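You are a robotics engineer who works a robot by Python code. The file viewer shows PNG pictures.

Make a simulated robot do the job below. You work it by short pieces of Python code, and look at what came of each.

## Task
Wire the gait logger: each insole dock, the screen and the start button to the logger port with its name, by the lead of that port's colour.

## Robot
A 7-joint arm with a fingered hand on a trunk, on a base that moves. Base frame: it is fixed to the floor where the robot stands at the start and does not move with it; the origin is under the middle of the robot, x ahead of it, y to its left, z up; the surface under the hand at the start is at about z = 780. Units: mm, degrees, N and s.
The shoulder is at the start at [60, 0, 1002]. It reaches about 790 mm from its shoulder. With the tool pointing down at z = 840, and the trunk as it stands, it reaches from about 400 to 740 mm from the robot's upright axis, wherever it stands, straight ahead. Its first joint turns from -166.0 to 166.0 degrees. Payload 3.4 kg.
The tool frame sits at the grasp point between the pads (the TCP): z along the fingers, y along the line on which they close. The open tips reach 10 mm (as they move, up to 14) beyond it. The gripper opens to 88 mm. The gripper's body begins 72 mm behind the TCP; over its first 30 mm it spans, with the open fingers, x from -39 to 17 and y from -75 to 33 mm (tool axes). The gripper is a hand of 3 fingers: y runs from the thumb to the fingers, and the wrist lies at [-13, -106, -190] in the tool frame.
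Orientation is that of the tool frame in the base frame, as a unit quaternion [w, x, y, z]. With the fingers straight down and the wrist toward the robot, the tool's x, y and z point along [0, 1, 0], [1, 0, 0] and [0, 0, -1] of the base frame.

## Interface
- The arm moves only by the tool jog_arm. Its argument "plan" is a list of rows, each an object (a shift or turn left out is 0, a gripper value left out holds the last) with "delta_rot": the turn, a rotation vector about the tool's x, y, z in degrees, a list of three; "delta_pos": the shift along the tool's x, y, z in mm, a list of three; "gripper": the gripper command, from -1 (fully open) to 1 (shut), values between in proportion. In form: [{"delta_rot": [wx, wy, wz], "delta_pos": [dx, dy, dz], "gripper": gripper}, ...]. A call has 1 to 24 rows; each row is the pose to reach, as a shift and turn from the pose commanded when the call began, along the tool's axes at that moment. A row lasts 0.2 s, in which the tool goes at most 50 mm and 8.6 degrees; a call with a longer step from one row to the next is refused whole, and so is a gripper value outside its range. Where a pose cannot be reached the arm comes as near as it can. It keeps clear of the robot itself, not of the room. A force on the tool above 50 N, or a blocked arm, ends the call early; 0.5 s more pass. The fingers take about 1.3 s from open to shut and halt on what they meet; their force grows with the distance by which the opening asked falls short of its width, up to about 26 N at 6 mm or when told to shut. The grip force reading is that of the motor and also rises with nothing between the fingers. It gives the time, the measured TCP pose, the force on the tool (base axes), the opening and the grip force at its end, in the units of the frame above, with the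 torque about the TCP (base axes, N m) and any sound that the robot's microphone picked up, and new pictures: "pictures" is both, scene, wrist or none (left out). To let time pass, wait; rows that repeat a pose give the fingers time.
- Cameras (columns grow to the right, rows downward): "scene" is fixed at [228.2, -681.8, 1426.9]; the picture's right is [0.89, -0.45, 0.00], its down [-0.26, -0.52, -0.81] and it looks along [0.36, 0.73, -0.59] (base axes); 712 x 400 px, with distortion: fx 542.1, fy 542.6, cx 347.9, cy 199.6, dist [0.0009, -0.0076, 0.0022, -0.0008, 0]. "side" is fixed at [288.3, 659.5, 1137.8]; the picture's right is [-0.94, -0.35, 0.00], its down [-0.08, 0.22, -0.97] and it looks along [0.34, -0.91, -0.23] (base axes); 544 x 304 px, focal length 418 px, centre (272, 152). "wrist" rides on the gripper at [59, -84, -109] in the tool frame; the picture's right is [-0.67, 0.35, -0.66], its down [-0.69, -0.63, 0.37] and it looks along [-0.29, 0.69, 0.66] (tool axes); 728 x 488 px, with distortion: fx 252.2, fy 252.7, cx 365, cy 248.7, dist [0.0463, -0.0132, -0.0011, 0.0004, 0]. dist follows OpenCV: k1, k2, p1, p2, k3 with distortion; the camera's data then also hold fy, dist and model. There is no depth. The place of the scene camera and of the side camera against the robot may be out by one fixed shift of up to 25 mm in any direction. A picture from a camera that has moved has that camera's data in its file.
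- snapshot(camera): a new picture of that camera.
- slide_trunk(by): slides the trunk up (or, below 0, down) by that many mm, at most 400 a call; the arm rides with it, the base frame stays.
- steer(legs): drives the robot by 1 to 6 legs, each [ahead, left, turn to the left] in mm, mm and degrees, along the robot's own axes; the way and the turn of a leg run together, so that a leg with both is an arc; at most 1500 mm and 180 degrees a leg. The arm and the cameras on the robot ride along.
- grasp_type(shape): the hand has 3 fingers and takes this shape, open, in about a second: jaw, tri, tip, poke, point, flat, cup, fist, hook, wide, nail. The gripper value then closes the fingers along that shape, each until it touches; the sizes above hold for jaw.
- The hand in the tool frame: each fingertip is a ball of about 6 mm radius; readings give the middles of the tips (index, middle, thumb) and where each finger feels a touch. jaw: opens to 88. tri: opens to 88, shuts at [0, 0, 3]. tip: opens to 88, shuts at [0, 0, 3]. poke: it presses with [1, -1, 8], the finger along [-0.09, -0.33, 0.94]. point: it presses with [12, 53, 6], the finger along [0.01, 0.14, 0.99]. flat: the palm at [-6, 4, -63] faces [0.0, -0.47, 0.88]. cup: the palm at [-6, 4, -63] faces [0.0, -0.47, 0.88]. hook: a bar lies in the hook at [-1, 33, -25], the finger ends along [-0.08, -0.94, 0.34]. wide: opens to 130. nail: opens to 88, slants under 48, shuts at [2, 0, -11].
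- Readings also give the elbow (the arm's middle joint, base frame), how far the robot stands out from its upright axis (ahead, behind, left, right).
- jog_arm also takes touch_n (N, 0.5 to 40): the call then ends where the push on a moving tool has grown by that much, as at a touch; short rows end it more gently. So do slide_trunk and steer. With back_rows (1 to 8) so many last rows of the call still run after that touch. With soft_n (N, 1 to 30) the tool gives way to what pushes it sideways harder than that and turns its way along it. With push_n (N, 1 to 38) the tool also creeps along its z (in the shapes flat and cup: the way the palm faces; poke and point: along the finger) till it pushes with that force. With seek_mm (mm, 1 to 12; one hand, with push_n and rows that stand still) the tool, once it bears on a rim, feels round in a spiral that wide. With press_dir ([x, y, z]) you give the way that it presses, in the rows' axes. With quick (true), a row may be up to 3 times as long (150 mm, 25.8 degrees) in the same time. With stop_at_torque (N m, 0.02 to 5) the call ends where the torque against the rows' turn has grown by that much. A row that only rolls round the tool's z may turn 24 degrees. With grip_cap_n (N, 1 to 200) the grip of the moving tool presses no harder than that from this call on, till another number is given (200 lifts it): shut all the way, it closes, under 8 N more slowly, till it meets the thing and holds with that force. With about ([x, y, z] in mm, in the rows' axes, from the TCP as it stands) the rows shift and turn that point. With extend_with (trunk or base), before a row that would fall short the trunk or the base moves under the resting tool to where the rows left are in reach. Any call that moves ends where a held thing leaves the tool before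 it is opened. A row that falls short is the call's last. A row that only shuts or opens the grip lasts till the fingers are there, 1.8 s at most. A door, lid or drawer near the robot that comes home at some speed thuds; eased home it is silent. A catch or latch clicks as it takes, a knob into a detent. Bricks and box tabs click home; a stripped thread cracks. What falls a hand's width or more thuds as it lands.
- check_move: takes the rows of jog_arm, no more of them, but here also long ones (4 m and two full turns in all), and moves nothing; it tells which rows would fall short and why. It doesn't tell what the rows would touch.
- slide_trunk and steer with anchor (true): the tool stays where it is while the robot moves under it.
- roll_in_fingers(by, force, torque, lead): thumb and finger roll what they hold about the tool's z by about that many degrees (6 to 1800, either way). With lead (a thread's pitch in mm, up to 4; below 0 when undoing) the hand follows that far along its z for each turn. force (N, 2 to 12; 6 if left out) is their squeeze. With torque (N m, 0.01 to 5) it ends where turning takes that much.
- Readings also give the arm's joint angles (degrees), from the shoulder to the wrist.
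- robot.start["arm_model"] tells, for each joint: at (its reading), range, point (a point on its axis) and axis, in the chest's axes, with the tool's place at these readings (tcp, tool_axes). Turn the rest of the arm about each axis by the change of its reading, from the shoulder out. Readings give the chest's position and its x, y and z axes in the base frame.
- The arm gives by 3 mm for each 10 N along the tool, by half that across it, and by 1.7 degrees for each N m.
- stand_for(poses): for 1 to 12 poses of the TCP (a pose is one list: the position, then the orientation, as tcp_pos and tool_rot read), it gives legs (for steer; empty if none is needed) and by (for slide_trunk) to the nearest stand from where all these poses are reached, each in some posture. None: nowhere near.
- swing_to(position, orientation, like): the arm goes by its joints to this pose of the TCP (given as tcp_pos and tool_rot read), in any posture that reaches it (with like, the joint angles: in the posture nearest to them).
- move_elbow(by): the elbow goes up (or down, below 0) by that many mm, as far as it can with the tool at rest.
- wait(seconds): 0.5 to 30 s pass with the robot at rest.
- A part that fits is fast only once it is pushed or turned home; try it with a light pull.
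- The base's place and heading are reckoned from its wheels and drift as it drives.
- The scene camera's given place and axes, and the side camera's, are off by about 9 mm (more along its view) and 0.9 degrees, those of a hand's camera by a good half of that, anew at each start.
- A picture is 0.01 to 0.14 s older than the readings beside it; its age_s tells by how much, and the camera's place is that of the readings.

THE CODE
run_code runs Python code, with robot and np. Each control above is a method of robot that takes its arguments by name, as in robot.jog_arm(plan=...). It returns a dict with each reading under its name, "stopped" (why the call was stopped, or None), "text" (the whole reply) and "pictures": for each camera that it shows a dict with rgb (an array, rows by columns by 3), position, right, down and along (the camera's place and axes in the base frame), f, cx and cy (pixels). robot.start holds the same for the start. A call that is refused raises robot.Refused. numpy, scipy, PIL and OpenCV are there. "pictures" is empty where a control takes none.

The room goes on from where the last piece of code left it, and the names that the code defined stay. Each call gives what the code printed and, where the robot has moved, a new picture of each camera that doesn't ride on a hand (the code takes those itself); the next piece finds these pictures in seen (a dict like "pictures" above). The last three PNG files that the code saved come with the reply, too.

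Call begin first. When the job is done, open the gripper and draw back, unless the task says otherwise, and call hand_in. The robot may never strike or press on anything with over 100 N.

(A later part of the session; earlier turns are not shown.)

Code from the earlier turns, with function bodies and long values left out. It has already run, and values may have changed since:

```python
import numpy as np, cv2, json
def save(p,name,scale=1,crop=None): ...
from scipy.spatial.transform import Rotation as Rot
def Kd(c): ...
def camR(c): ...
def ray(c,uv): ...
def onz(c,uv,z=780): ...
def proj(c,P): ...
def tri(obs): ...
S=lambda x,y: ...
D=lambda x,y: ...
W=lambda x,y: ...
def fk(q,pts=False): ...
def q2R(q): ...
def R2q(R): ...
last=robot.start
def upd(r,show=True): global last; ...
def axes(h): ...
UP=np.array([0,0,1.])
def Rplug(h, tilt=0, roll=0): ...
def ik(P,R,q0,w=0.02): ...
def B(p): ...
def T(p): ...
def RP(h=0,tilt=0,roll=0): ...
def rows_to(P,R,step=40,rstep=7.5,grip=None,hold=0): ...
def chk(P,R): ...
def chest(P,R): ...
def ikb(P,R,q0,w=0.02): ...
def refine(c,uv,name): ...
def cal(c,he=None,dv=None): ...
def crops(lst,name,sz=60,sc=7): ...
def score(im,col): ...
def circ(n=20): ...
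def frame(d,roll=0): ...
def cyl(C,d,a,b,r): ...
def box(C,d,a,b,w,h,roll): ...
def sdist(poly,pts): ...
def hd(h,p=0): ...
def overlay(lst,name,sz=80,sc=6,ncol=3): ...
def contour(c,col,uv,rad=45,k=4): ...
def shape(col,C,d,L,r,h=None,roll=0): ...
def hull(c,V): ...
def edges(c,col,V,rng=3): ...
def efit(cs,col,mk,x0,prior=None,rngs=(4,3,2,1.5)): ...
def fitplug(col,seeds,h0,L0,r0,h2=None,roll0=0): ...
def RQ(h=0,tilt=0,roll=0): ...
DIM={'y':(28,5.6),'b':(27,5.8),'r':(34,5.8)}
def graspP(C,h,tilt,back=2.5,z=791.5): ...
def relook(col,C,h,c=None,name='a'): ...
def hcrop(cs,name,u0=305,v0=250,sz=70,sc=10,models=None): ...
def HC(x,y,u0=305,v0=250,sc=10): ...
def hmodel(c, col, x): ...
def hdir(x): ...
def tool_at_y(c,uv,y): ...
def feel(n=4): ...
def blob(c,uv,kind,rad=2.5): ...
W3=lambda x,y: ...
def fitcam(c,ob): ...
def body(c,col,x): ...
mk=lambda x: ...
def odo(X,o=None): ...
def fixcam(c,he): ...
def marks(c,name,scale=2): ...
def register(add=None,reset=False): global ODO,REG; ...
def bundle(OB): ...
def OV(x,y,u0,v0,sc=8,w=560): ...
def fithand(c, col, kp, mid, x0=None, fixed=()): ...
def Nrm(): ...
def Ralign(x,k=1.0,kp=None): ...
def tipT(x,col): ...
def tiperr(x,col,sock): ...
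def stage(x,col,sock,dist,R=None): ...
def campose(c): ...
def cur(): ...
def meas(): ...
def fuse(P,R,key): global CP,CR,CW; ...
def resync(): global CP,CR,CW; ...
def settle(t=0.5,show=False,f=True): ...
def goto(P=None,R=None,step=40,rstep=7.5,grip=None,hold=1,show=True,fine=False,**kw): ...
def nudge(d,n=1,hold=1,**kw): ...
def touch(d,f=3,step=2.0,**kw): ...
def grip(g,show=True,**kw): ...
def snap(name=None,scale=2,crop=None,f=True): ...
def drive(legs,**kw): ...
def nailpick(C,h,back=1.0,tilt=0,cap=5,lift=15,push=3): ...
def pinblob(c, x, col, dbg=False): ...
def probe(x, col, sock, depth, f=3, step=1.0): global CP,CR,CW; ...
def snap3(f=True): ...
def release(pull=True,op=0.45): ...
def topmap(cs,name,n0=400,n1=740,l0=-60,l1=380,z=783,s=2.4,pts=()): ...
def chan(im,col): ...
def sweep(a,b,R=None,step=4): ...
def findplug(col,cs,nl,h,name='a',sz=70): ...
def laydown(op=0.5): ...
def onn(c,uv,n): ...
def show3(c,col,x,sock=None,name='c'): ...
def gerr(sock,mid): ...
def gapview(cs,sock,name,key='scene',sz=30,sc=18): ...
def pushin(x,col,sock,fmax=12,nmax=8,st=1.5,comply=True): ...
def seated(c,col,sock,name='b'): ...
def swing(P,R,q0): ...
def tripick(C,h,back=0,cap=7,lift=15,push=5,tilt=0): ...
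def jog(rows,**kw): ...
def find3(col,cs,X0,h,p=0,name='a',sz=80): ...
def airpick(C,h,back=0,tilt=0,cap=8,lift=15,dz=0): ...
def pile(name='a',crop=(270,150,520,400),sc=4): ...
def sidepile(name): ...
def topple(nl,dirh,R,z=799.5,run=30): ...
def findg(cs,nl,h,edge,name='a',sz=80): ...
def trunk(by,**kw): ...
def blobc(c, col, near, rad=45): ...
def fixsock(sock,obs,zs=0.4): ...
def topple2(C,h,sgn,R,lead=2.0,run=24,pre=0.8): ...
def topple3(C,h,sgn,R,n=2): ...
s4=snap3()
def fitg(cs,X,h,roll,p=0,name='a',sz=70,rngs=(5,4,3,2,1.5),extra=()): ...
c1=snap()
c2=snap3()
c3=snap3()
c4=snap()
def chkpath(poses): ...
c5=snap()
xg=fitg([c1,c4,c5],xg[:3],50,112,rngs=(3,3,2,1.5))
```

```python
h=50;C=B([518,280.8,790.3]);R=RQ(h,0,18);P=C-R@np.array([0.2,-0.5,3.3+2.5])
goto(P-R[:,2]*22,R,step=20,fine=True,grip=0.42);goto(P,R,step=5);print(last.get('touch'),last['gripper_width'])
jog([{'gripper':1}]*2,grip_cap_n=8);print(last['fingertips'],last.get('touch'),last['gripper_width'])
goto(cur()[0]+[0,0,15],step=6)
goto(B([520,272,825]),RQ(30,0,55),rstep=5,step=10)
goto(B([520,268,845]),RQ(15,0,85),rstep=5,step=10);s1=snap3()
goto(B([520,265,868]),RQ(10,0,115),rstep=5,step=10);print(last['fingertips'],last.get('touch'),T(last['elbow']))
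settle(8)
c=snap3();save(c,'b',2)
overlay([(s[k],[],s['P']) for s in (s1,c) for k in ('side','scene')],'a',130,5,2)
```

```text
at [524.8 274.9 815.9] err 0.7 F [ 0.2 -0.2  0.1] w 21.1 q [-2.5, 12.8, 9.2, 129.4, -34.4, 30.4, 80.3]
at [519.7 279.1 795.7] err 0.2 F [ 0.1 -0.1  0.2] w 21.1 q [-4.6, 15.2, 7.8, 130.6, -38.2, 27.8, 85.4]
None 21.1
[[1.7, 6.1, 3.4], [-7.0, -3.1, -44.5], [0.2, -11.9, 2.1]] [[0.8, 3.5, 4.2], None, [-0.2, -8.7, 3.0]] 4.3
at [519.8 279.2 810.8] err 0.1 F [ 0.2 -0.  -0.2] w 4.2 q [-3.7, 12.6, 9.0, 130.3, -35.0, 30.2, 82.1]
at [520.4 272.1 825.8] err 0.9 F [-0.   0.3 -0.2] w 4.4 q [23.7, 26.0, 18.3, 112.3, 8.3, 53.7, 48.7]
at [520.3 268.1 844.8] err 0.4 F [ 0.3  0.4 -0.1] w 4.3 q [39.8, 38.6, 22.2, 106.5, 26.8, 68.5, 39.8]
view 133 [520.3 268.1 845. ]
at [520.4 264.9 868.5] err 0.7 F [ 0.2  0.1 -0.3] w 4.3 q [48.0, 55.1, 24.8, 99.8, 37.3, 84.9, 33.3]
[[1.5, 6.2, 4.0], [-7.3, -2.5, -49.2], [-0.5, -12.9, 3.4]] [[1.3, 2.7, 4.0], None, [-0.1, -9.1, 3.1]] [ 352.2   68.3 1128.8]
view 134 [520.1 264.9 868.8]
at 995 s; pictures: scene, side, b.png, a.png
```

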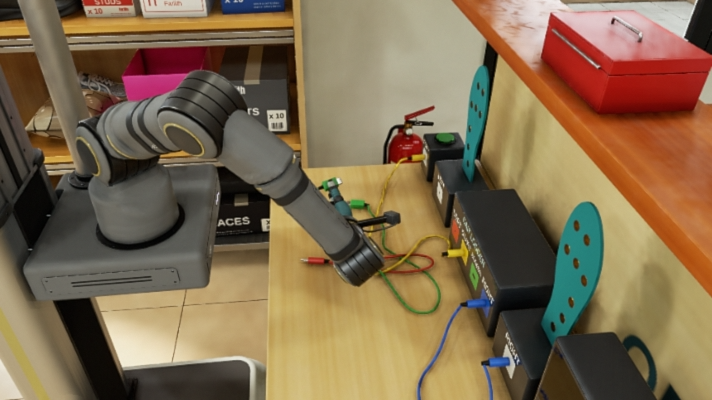

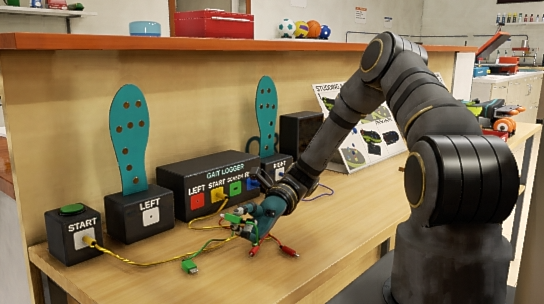

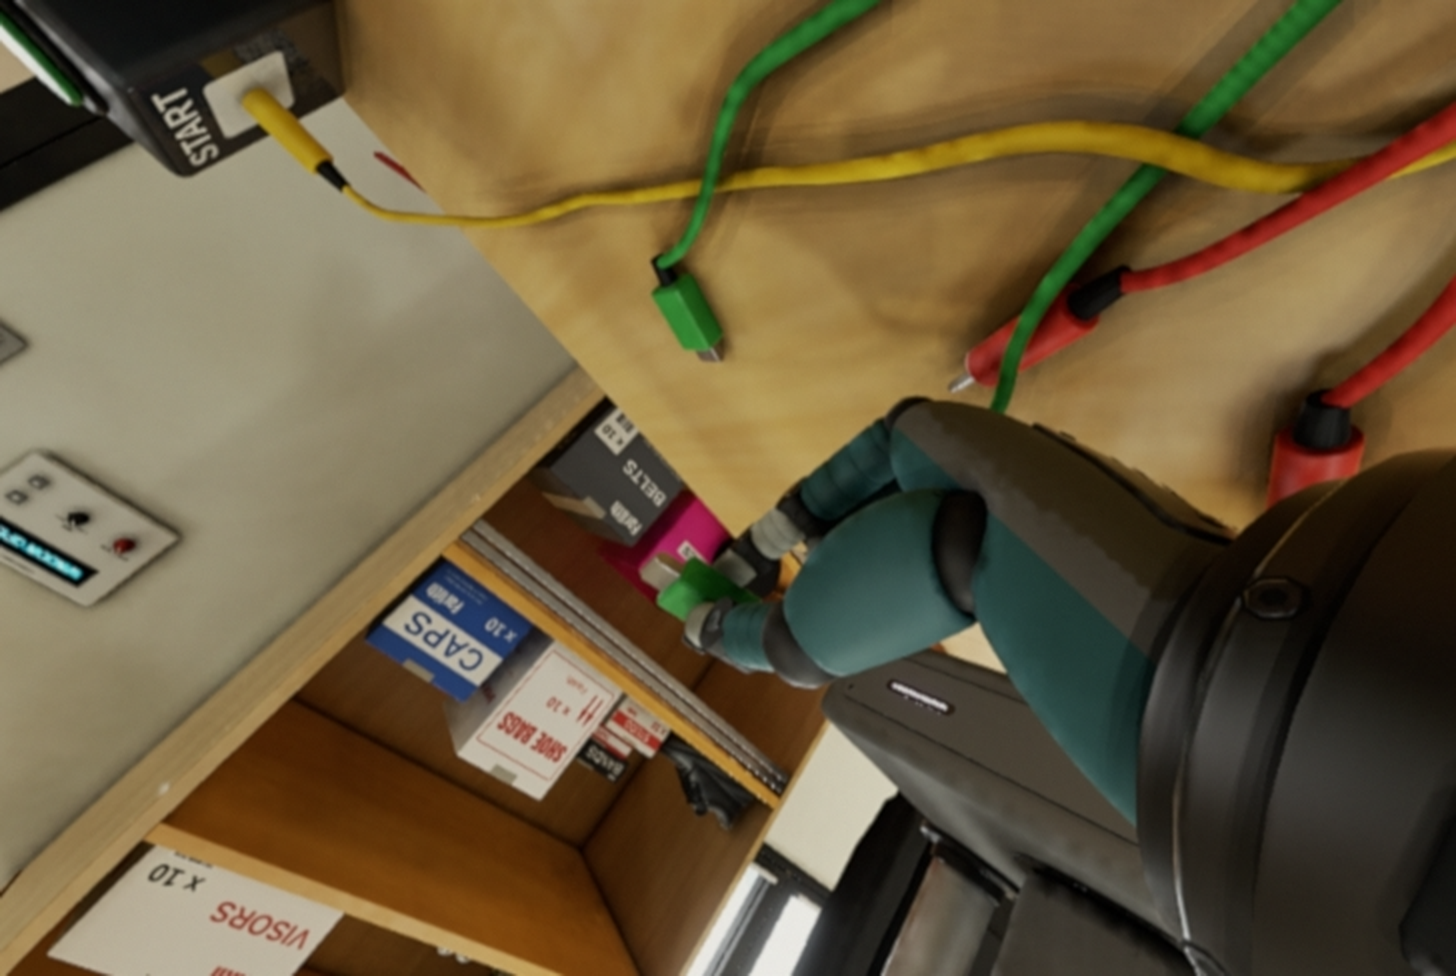

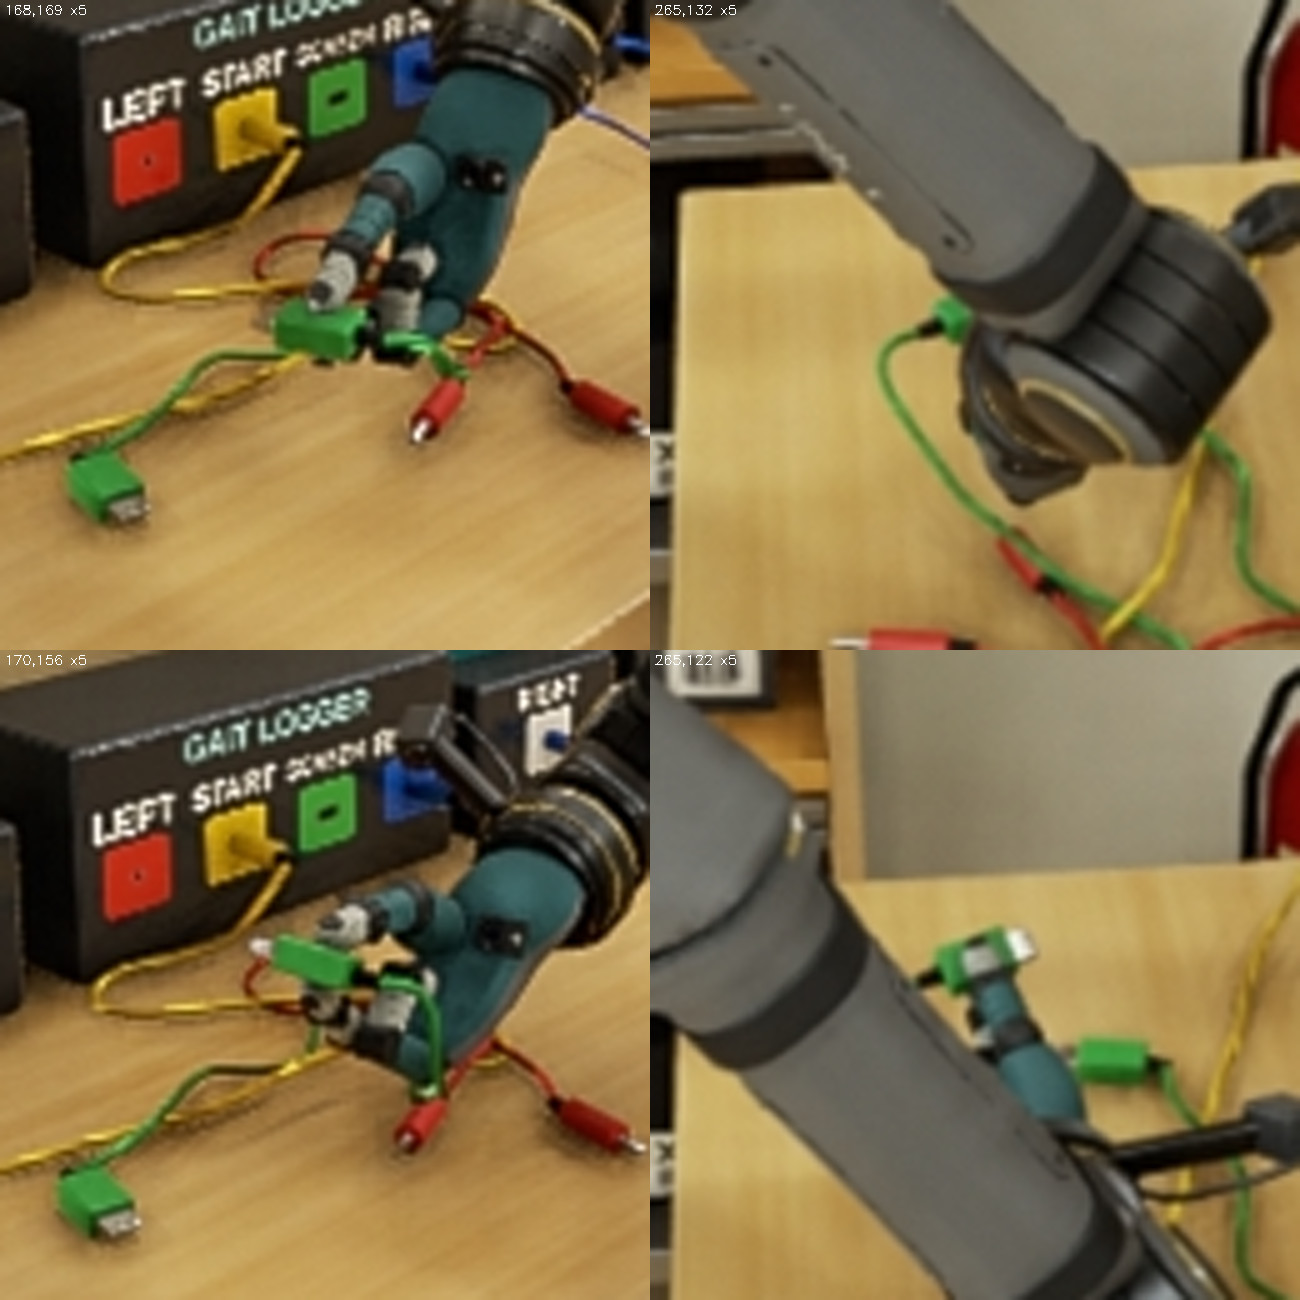

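```python
goto(B([520,272,840]),RQ(20,0,85),rstep=5,step=10)
h=35
goto(B([518,282,812]),RQ(h,0,62),rstep=5,step=10,touch_n=2)
touch([0,0,-20],1.5,1.0);print(last.get('touch'),last['fingertips'])
nudge([0,0,4.0]);grip(0.62);settle();print(T(last['mean force']),last['fingertips'],last.get('touch'))
s1=snap3()
d=hd(h-90);nudge(T(d*12)+[0,0,1],5,1);print(T(last['ft_force']));s2=snap3()
nudge(T(d*12)+[0,0,3],4,1);s3=snap3()
nudge(T(d*5)+[0,0,40],3,1);settle(1.0);s4=snap3()
overlay([(s[k],[],C) for k in ('side','scene') for s in(s1,s2,s3,s4)],'a',56,7,4);save(s4,'b',2)
```

```text
at [520.7 271.5 839.9] err 0.8 F [-0.3 -0.2 -0.4] w 4.3 q [36.9, 41.6, 21.1, 102.8, 24.6, 70.9, 38.6]
at [517.3 281.6 811.3] err 1.1 F [-0.2  0.3 -0.1] w 4.3 q [24.4, 33.4, 19.0, 107.9, 9.8, 57.3, 42.1]
touch [518.9 281.3 792.7] F [-0.4 -0.3  0.5] stop stopped in row 21: the force on the tool changed by as much 
[[1.3, 3.1, 4.5], None, [-0.5, -9.4, 3.0]] [[1.5, 6.2, 4.0], [-7.3, -2.5, -49.2], [-0.2, -14.1, 3.0]]
grip 13.7 0.0 None
[-0.4  2.8  6.5] [[0.4, 11.7, 2.7], [-6.5, -2.8, -40.3], [0.1, -14.7, 3.0]] [[1.3, 25.2, -5.0], None, None]
view 135 [517.1 282.8 798.8]
[-1.9  3.2  8.1]
view 136 [523.8 274.  800.4]
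view 137 [530.6 263.8 803.4]
view 138 [534.1 258.9 842.8]
at 1015 s; pictures: scene, side, a.png, b.png
```

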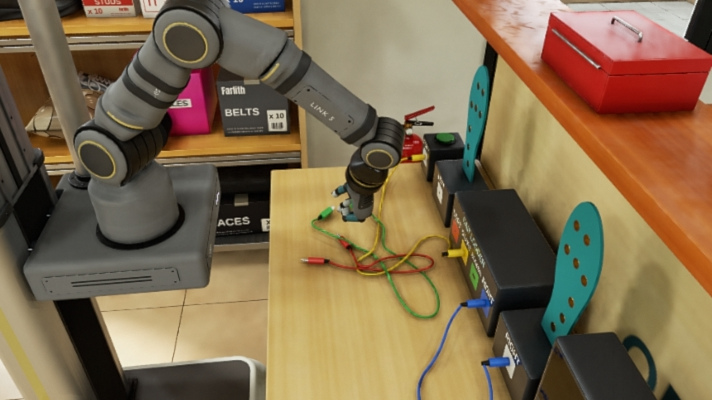

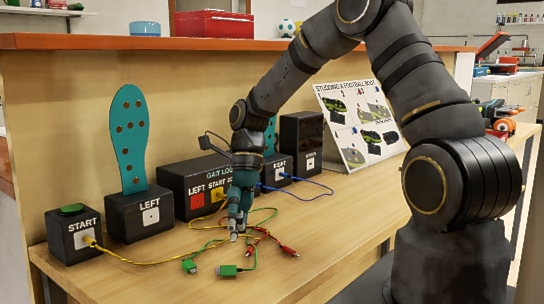

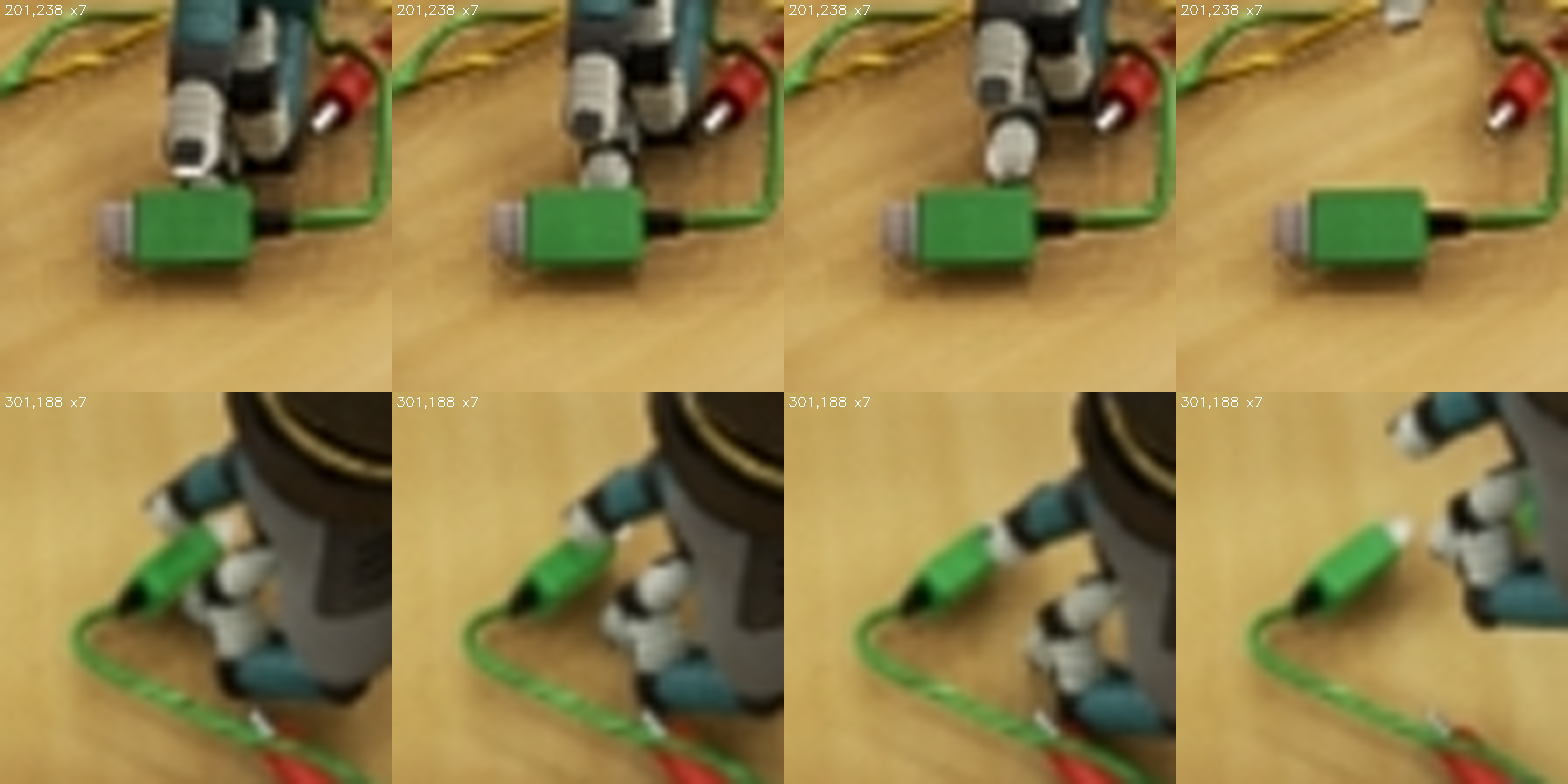

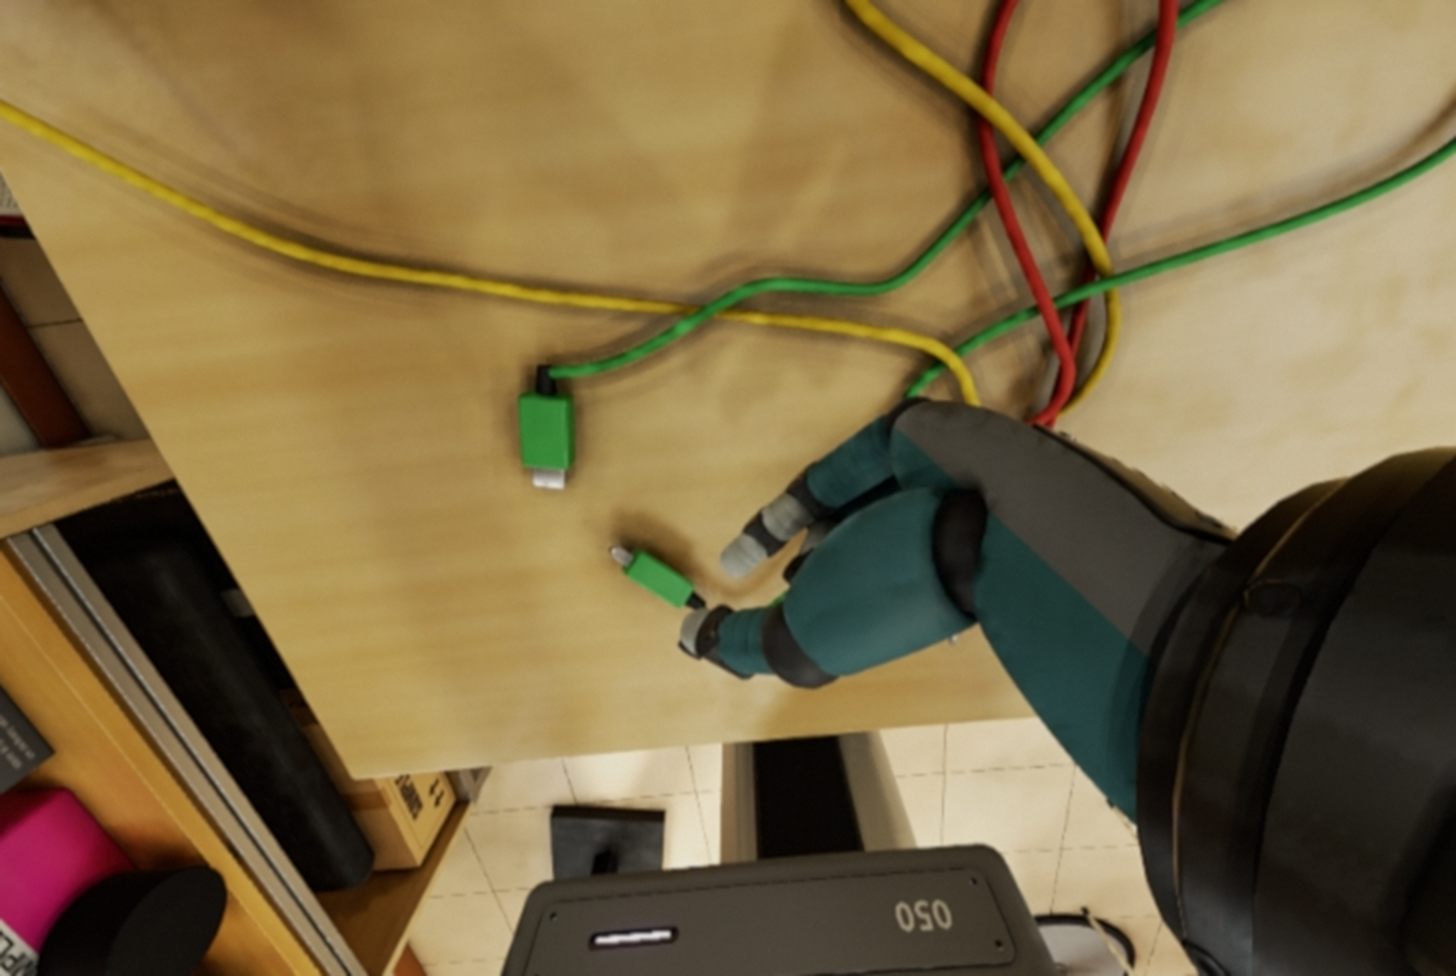

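```python
def RG(h,t,roll,p=0):
    # plug axis d (heading h, pitch p); hand tilted back by t about the pinch axis, rolled about d (index down for roll>0)
    d=hd(h)*np.cos(np.radians(p))+UP*np.sin(np.radians(p));l=np.cross(UP,d);l/=np.linalg.norm(l);u=np.cross(d,l)
    a=np.radians(roll);v=u*np.cos(a)-l*np.sin(a);t=np.radians(t)
    X=d*np.cos(t)+v*np.sin(t);Z=d*np.sin(t)-v*np.cos(t);return np.c_[X,np.cross(Z,X),Z]
print(abs(RG(20,12,0)-RQ(20,12)).max(),abs(RG(20,0,50)-RQ(20,0,50)).max())
goto(B([560,270,900]),RQ(45,5,10),step=25)
drive([[-70,-130,0]])
goto(B([560,160,880]),RQ(50,5,0),step=25);c1=snap();marks(c1,'a')
goto(B([505,262,845]),RQ(45,10,15),step=25,grip=0.3);c2=snap()
goto(B([490,250,840]),RQ(70,10,0),step=25);c3=snap('b',2)
print(blobc(c2,'g',B([513,286,790]),25))
print(chkpath([(B([500,275,820]),RG(40,55,8)),(B([513,286,789]),RG(40,55,8)),(B([520,280,850]),RG(40,55,30)),(B([600,120,880]),RG(10,55,80)),(B([660,55,830]),RG(0,55,90)),(B([716,55,825]),RG(0,55,90))]))
```

```text
2.220446049250313e-16 1.2836953722228372e-16
at [560.  269.5 900. ] err 0.5 F [ 0.4 -0.3 -0.5] w 14.4 q [4.0, 2.5, 16.7, 124.9, -34.6, 39.1, 84.4]
None [84.9, 64.9, -20.4] [  56.4   90.9 1004.2] [477.0, 276.0, 280.0, 266.0]
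at [561.6 159.6 879.6] err 1.7 F [-0.   0.  -0.3] w 14.4 q [-3.8, 17.3, 15.2, 114.2, -58.5, 39.0, 103.5]
view 139 [562.4 159.1 878.9]
{'LEFT': [231.0, 151.0], 'Lblu': [814.0, 369.0], 'Lgrn': [752.0, 347.0], 'Lred': [573.0, 280.0], 'Lyel': [674.0, 318.0], 'R1': [955.0, 302.0], 'R2': [999.0, 278.0], 'R3': [1052.0, 244.0], 'R4': [1114.0, 149.0], 'R5': [1128.0, 169.0], 'R6': [1131.0, 194.0], 'R8': [1212.0, 110.0], 'RIGHT': [903.0, 401.0], 'SCREEN': [985.0, 430.0]}
at [504.6 261.6 845. ] err 0.6 F [-0.1 -0.3  0.4] w 27.3 q [-8.9, 19.3, 21.8, 115.7, -43.3, 39.8, 110.8]
view 140 [504.4 261.1 845.3]
at [489.4 250.4 840. ] err 0.7 F [0.4 0.1 0.3] w 27.3 q [-15.6, 11.9, 15.1, 131.7, -80.5, 25.1, 125.9]
view 141 [489.2 250.6 840.1]
(array([511.4, 290.9, 790. ]), np.float64(46.82220948467901))
every row is in reach
fingertips at the last pose, as now bent (base frame): [[692.0, -202.0, 804.0], [648.0, -206.0, 828.0], [691.0, -202.0, 847.0]]
at 1027 s; pictures: scene, side, a.png, b.png
```

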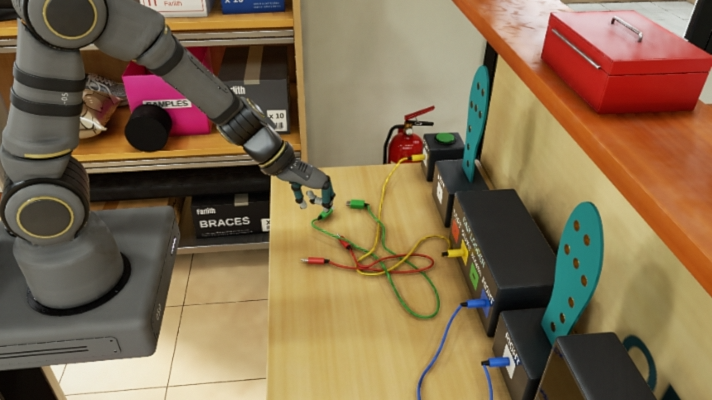

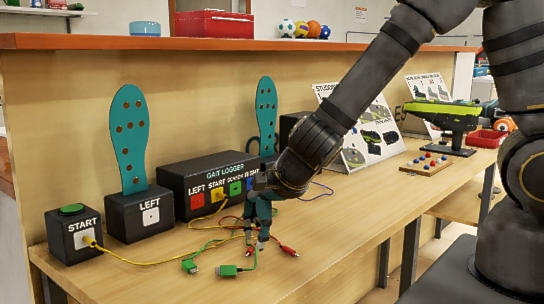

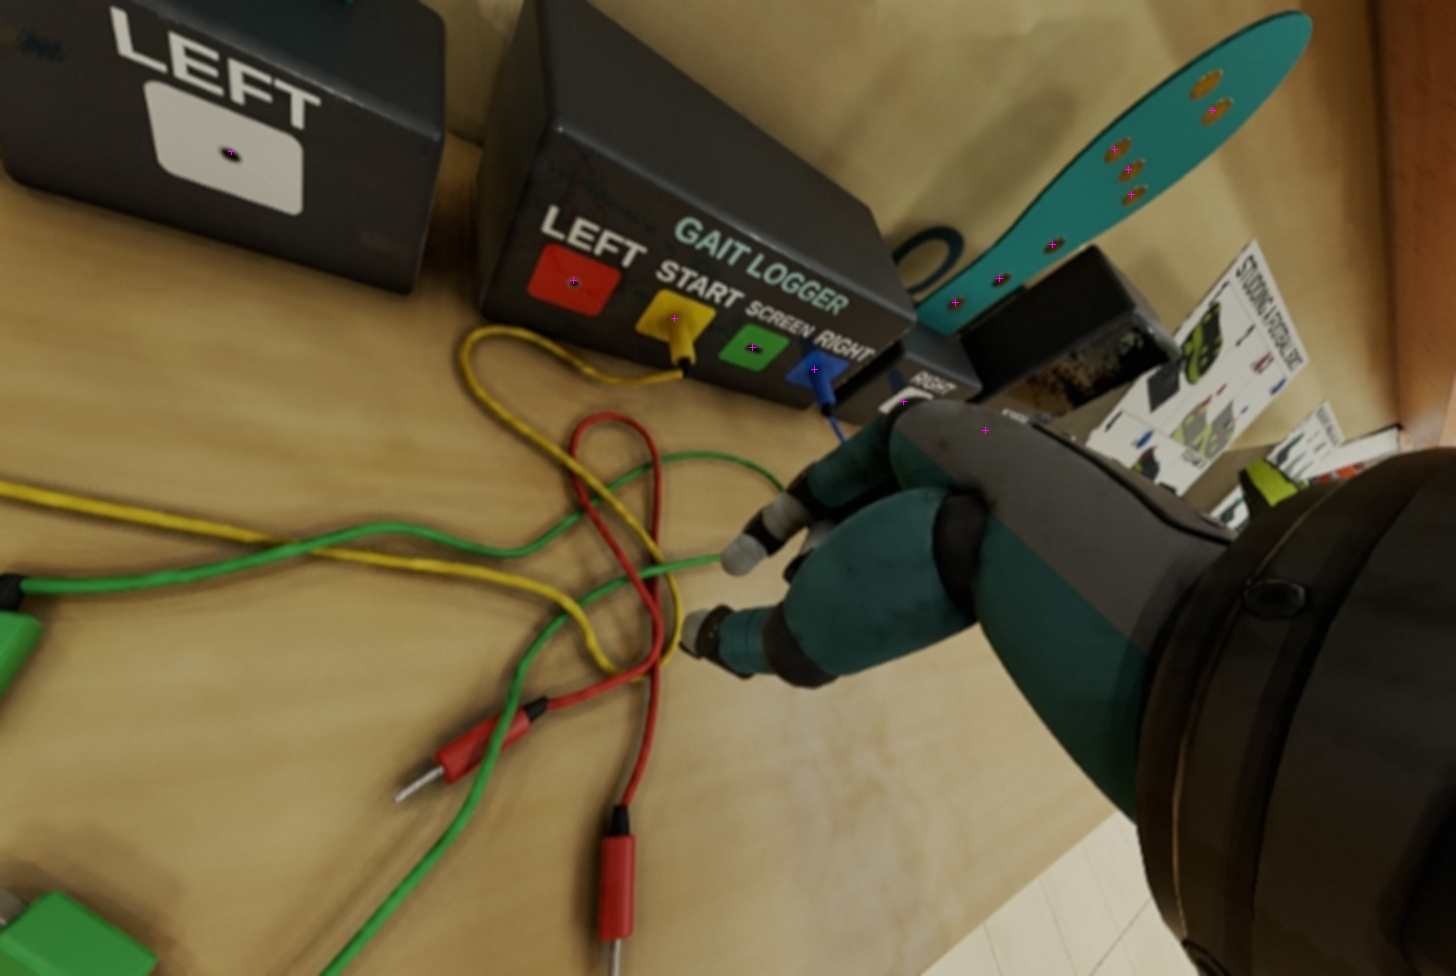

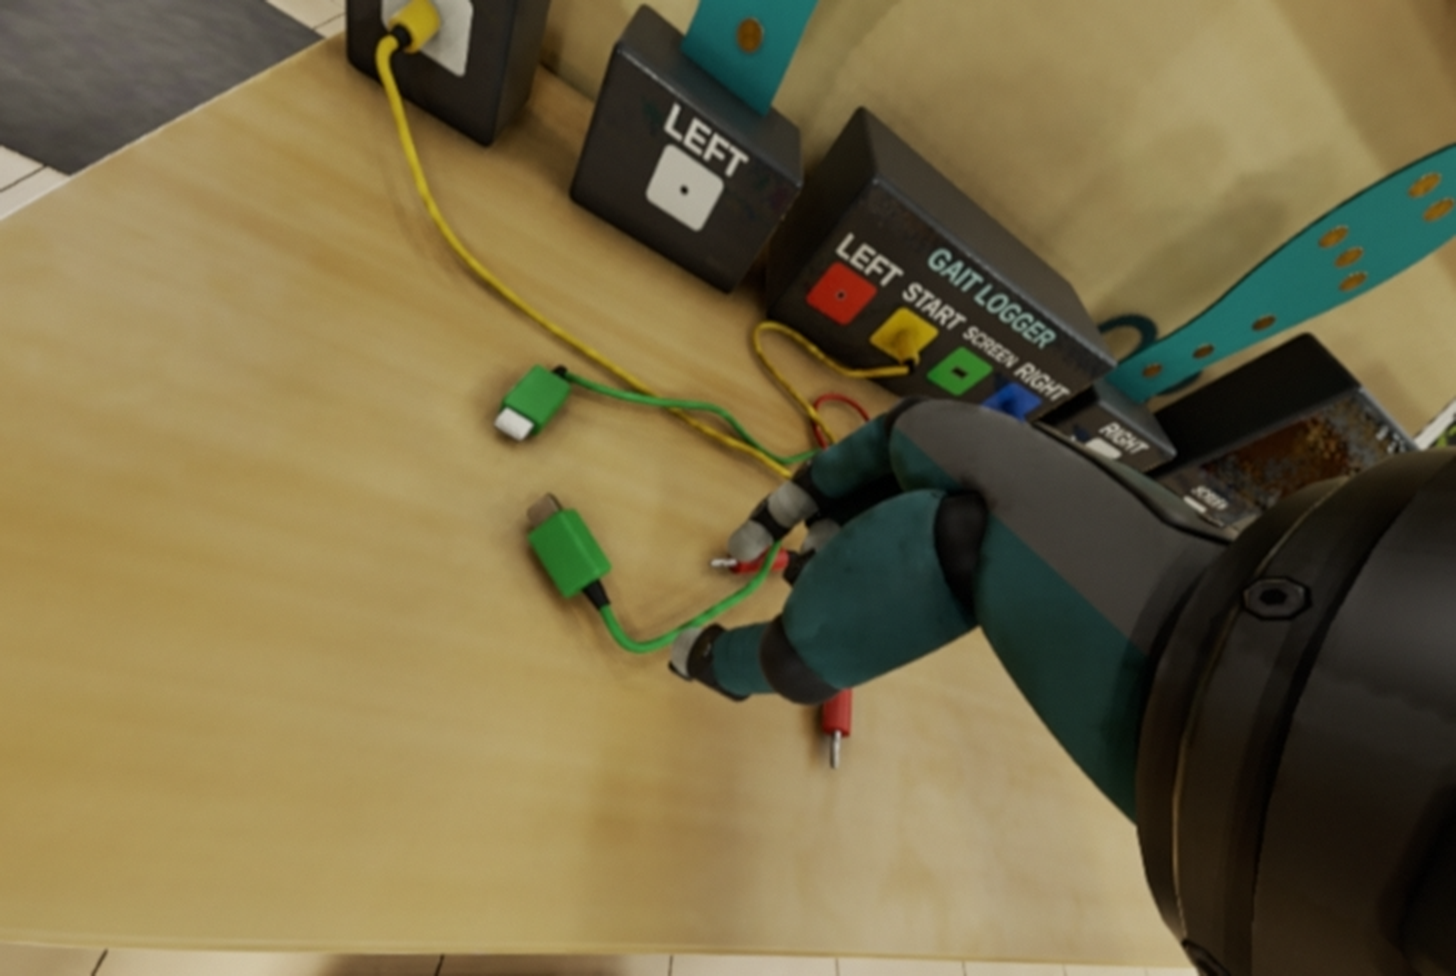

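```python
register((139,dict(LEFT=(231,154),Lred=(574,282),Lgrn=(754,348))),True);register((141,dict(LEFT=(684,190),Lred=(841,295),Lgrn=(960,372),L1=(750,35))))
goto(B([490,268,835]),RG(44,40,12),step=25);c4=snap()
xg=fitg([c2,c3,c4],B([511.4,290.5,790.3]),44,125,rngs=(5,4,3,2,1.5))
```

```text
ODO [0.88, 2.89, 0.17] res [0.1, 0.0, -0.2, -0.0, -0.3, 0.1]
ODO [1.72, 2.97, 0.27] res [0.1, -0.5, -0.3, -0.6, -0.5, -0.4, -0.1, 0.9, -0.4, 0.9, -0.5, 1.0, -0.3, 1.1]
at [489.8 267.9 835.6] err 0.6 F [-0.2 -0.3  0.1] w 27.3 q [-99.0, 33.4, -70.1, 139.8, -26.5, -9.8, 134.1]
view 142 [489.7 267.7 835.8]
C [511.7 291.  789.2] h,p,roll [ 45.1   0.4 121.6] 0.29 low 779.4
at 1031 s; pictures: scene, side, a.png
```

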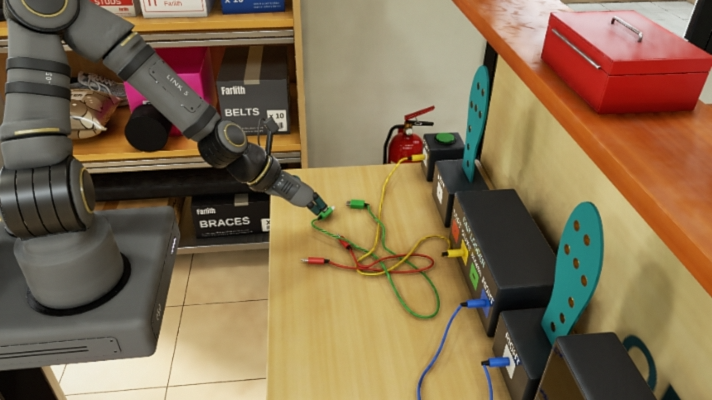

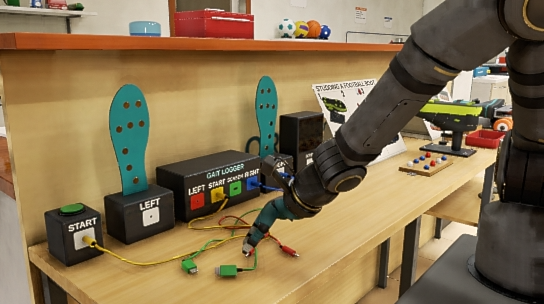

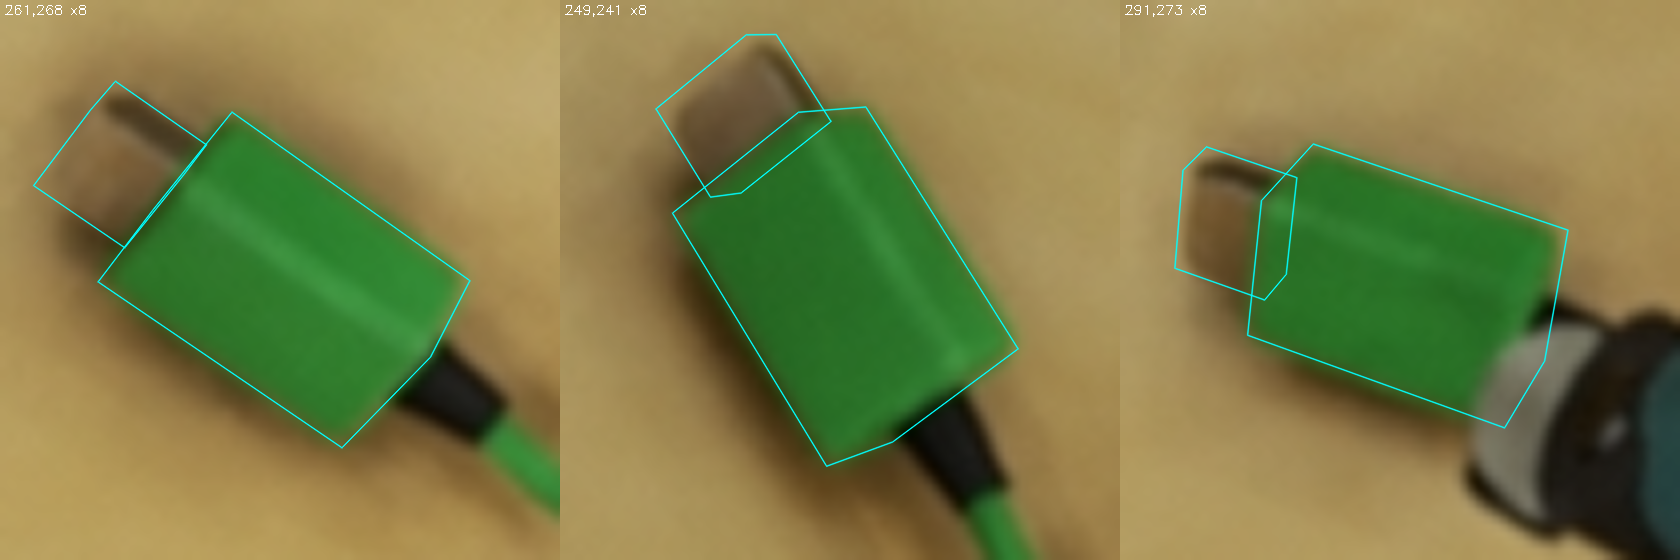

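```python
h=45;R=RG(h,55,6);C=np.array([xg[0],xg[1],790.0])+hd(h+90)*1.5-hd(h)*1.5;P=C-R@np.array([0.5,-1,3.3])
print(chkpath([(P+[0,0,25],R),(P,R),(P+[0,0,60],RG(40,55,30))]))
goto(P+[0,0,25],R,step=20,fine=True,grip=0.32)
r=goto(P,R,step=2,touch_n=1.5);print(last.get('touch'),last['gripper_width'],last['fingertips'])
c=snap3();overlay([(cc,[C],C) for cc in (cal(c),c['side'],c['scene'])],'a',70,8)
```

```text
every row is in reach
fingertips at the last pose, as now bent (base frame): [[586.0, 74.0, 839.0], [545.0, 71.0, 867.0], [573.0, 108.0, 861.0]]
at [508.1 287.8 816.1] err 0.4 F [-0.2  0.2 -0.2] w 27.3 q [-102.9, 62.6, -64.2, 139.0, 1.0, -28.5, 140.9]
at [508.1 288.3 791.6] err 0.4 F [-0.3 -0.1 -0.1] w 27.3 q [-101.5, 68.1, -60.0, 137.2, 5.0, -30.6, 142.9]
None 27.3 [[-0.5, 21.3, 3.9], [-6.5, -2.8, -40.3], [0.0, -21.7, 2.9]]
view 143 [508.  288.2 791.7]
at 1037 s; pictures: scene, side, a.png
```

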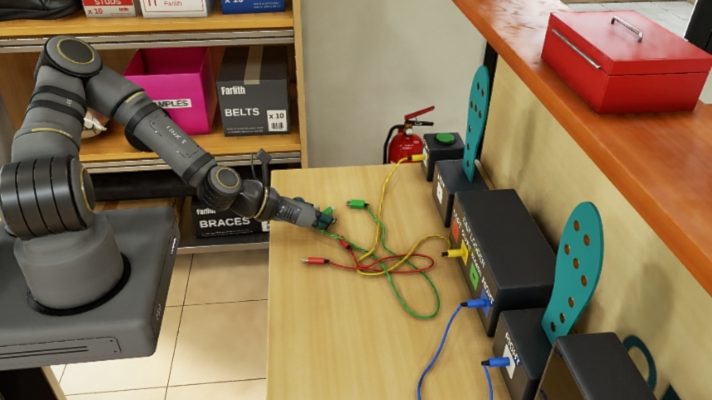

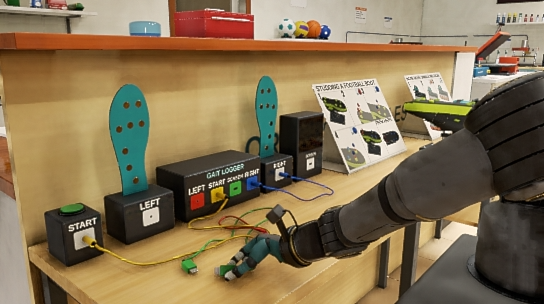

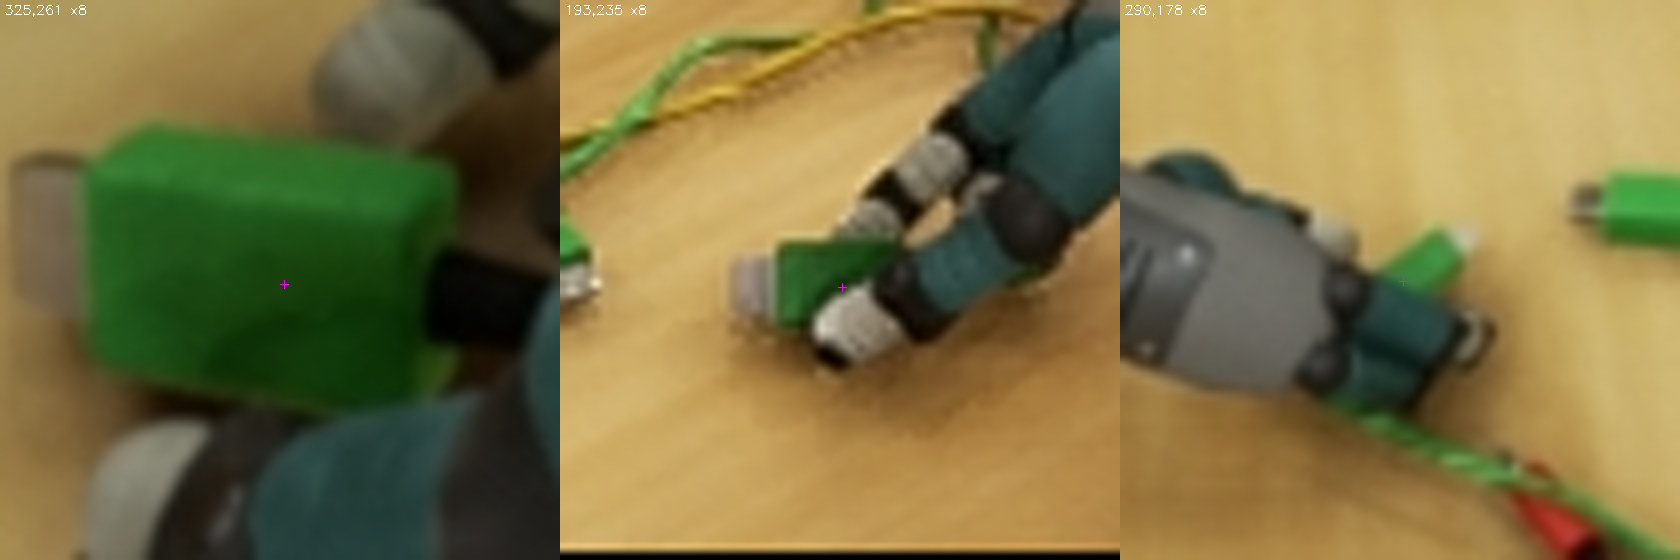

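```python
jog([{'gripper':1}]*2,grip_cap_n=7);print(last['fingertips'],last.get('touch'),last['gripper_width'],T(last['ft_force']))
goto(cur()[0]+[0,0,20],step=5);grip(1,grip_cap_n=13);tp,ts=feel(4)
c=snap3();overlay([(cc,[c['P']+c['R']@((ts[0]+ts[2])/2)],c['P']) for cc in (cal(c),c['side'],c['scene'])],'a',70,8)
```

```text
[[2.4, 10.1, 3.6], [-7.4, -3.3, -45.8], [-0.5, -9.6, 2.6]] [[1.9, 6.9, 4.0], None, [-0.7, -5.1, 4.4]] 0.1 [-1.  -0.6  0.1]
at [508.1 288.  811.6] err 0.3 F [-0.3 -0.  -0.2] w 0.3 q [-102.5, 63.5, -63.2, 138.8, 2.1, -29.4, 141.3]
grip 0.5 13.1 None
tips [[-0.2, 10.2, 3.5], [-6.6, -2.4, -48.4], [-1.8, -9.0, 2.8]] touch [[0.3, 6.9, 4.2], [nan, nan, nan], [-1.8, -5.0, 4.1]] w 0.4 gf 13.0
view 144 [508.1 287.9 811.7]
at 1043 s; pictures: scene, side, a.png
```

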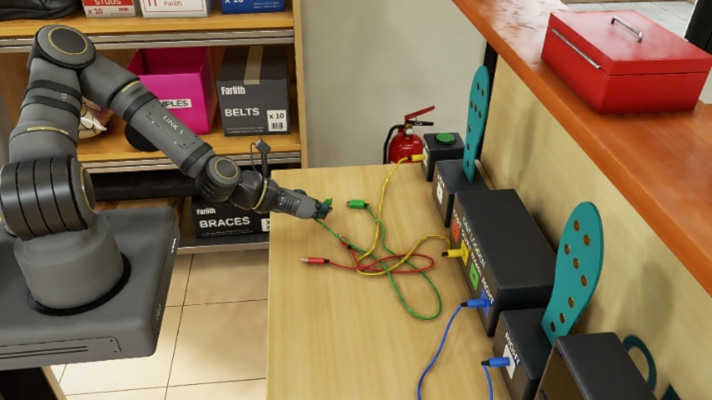

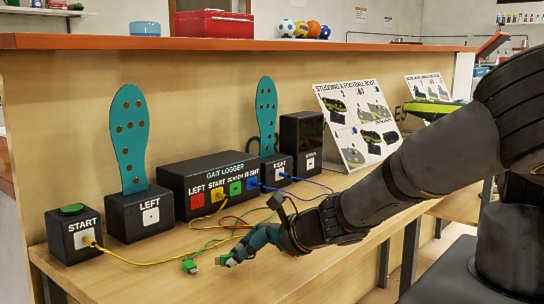

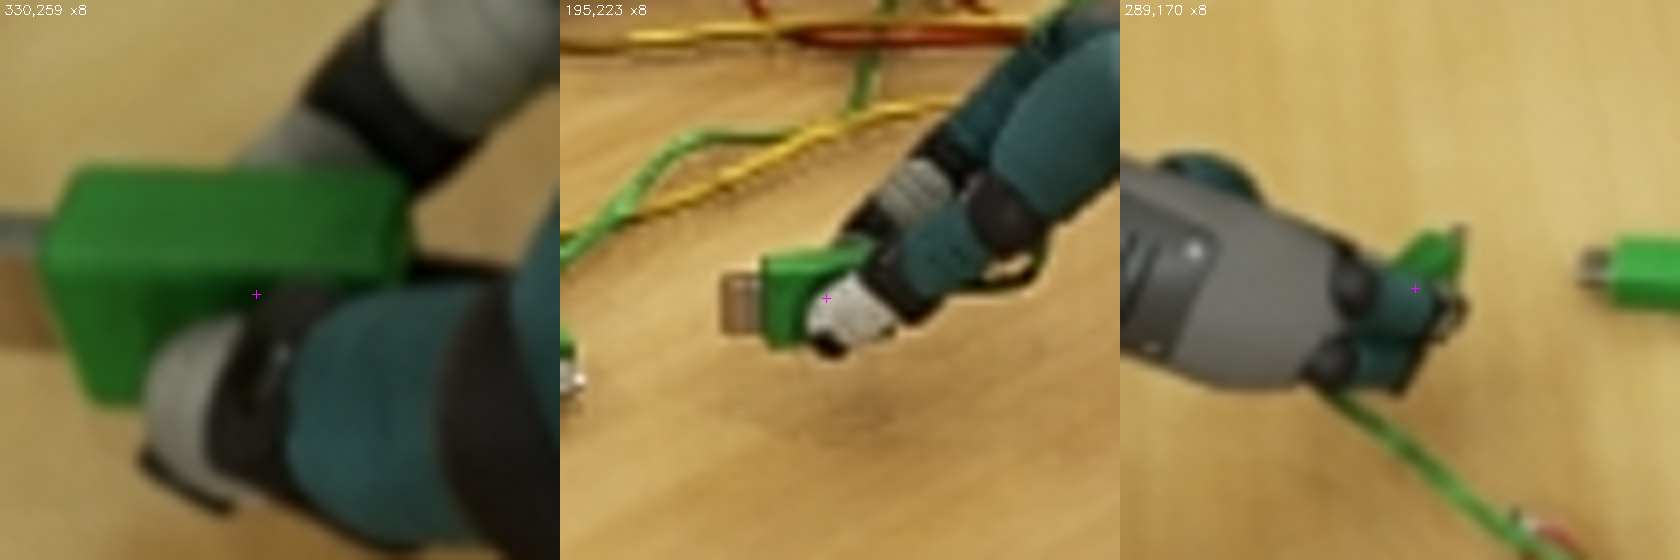

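```python
print(chkpath([(B([530,265,860]),RG(40,55,30)),(B([575,180,875]),RG(25,55,60)),(B([620,90,870]),RG(5,55,85)),(B([655,55,850]),RG(0,55,90)),(B([716,55,825]),RG(0,55,90))]))
r=goto(B([530,265,860]),RG(40,55,30),step=15,rstep=5)
if not r['stopped']: r=goto(B([575,180,875]),RG(25,55,60),step=12,rstep=4,touch_n=2.5)
pile('a',(250,150,520,400),4)
if not r['stopped']: r=goto(B([620,90,870]),RG(5,55,85),step=12,rstep=4,touch_n=2.5)
tp,ts=feel(2);c=snap3();save(c,'b',2);print(T(last['elbow']))
```

```text
every row is in reach
fingertips at the last pose, as now bent (base frame): [[693.0, -202.0, 814.0], [640.0, -208.0, 826.0], [691.0, -200.0, 833.0]]
at [529.9 265.3 859.7] err 0.5 F [-0.2  0.2 -0.5] w 0.4 q [-77.7, 25.7, -58.7, 136.1, -33.3, -19.7, 149.8]
at [575.3 179.2 875.2] err 0.9 F [ 0.1 -0.3  0.2] w 0.5 q [58.7, 33.3, 61.7, 125.6, -26.1, 4.6, 124.3]
at [619.7  89.9 869.9] err 0.3 F [-0.3  0.3 -0.7] w 0.5 q [72.4, 54.9, 65.8, 115.7, -17.9, 9.6, 124.0]
tips [[1.7, 9.2, 3.6], [-6.6, -2.4, -48.4], [-3.0, -8.7, 2.9]] touch [[0.4, 7.1, 3.9], [nan, nan, nan], [-2.2, -5.0, 3.4]] w 0.5 gf 13.6
view 145 [619.8  90.  869.8]
[ 216.2 -110.6 1145.3]
at 1060 s; pictures: scene, side, a.png, b.png
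```

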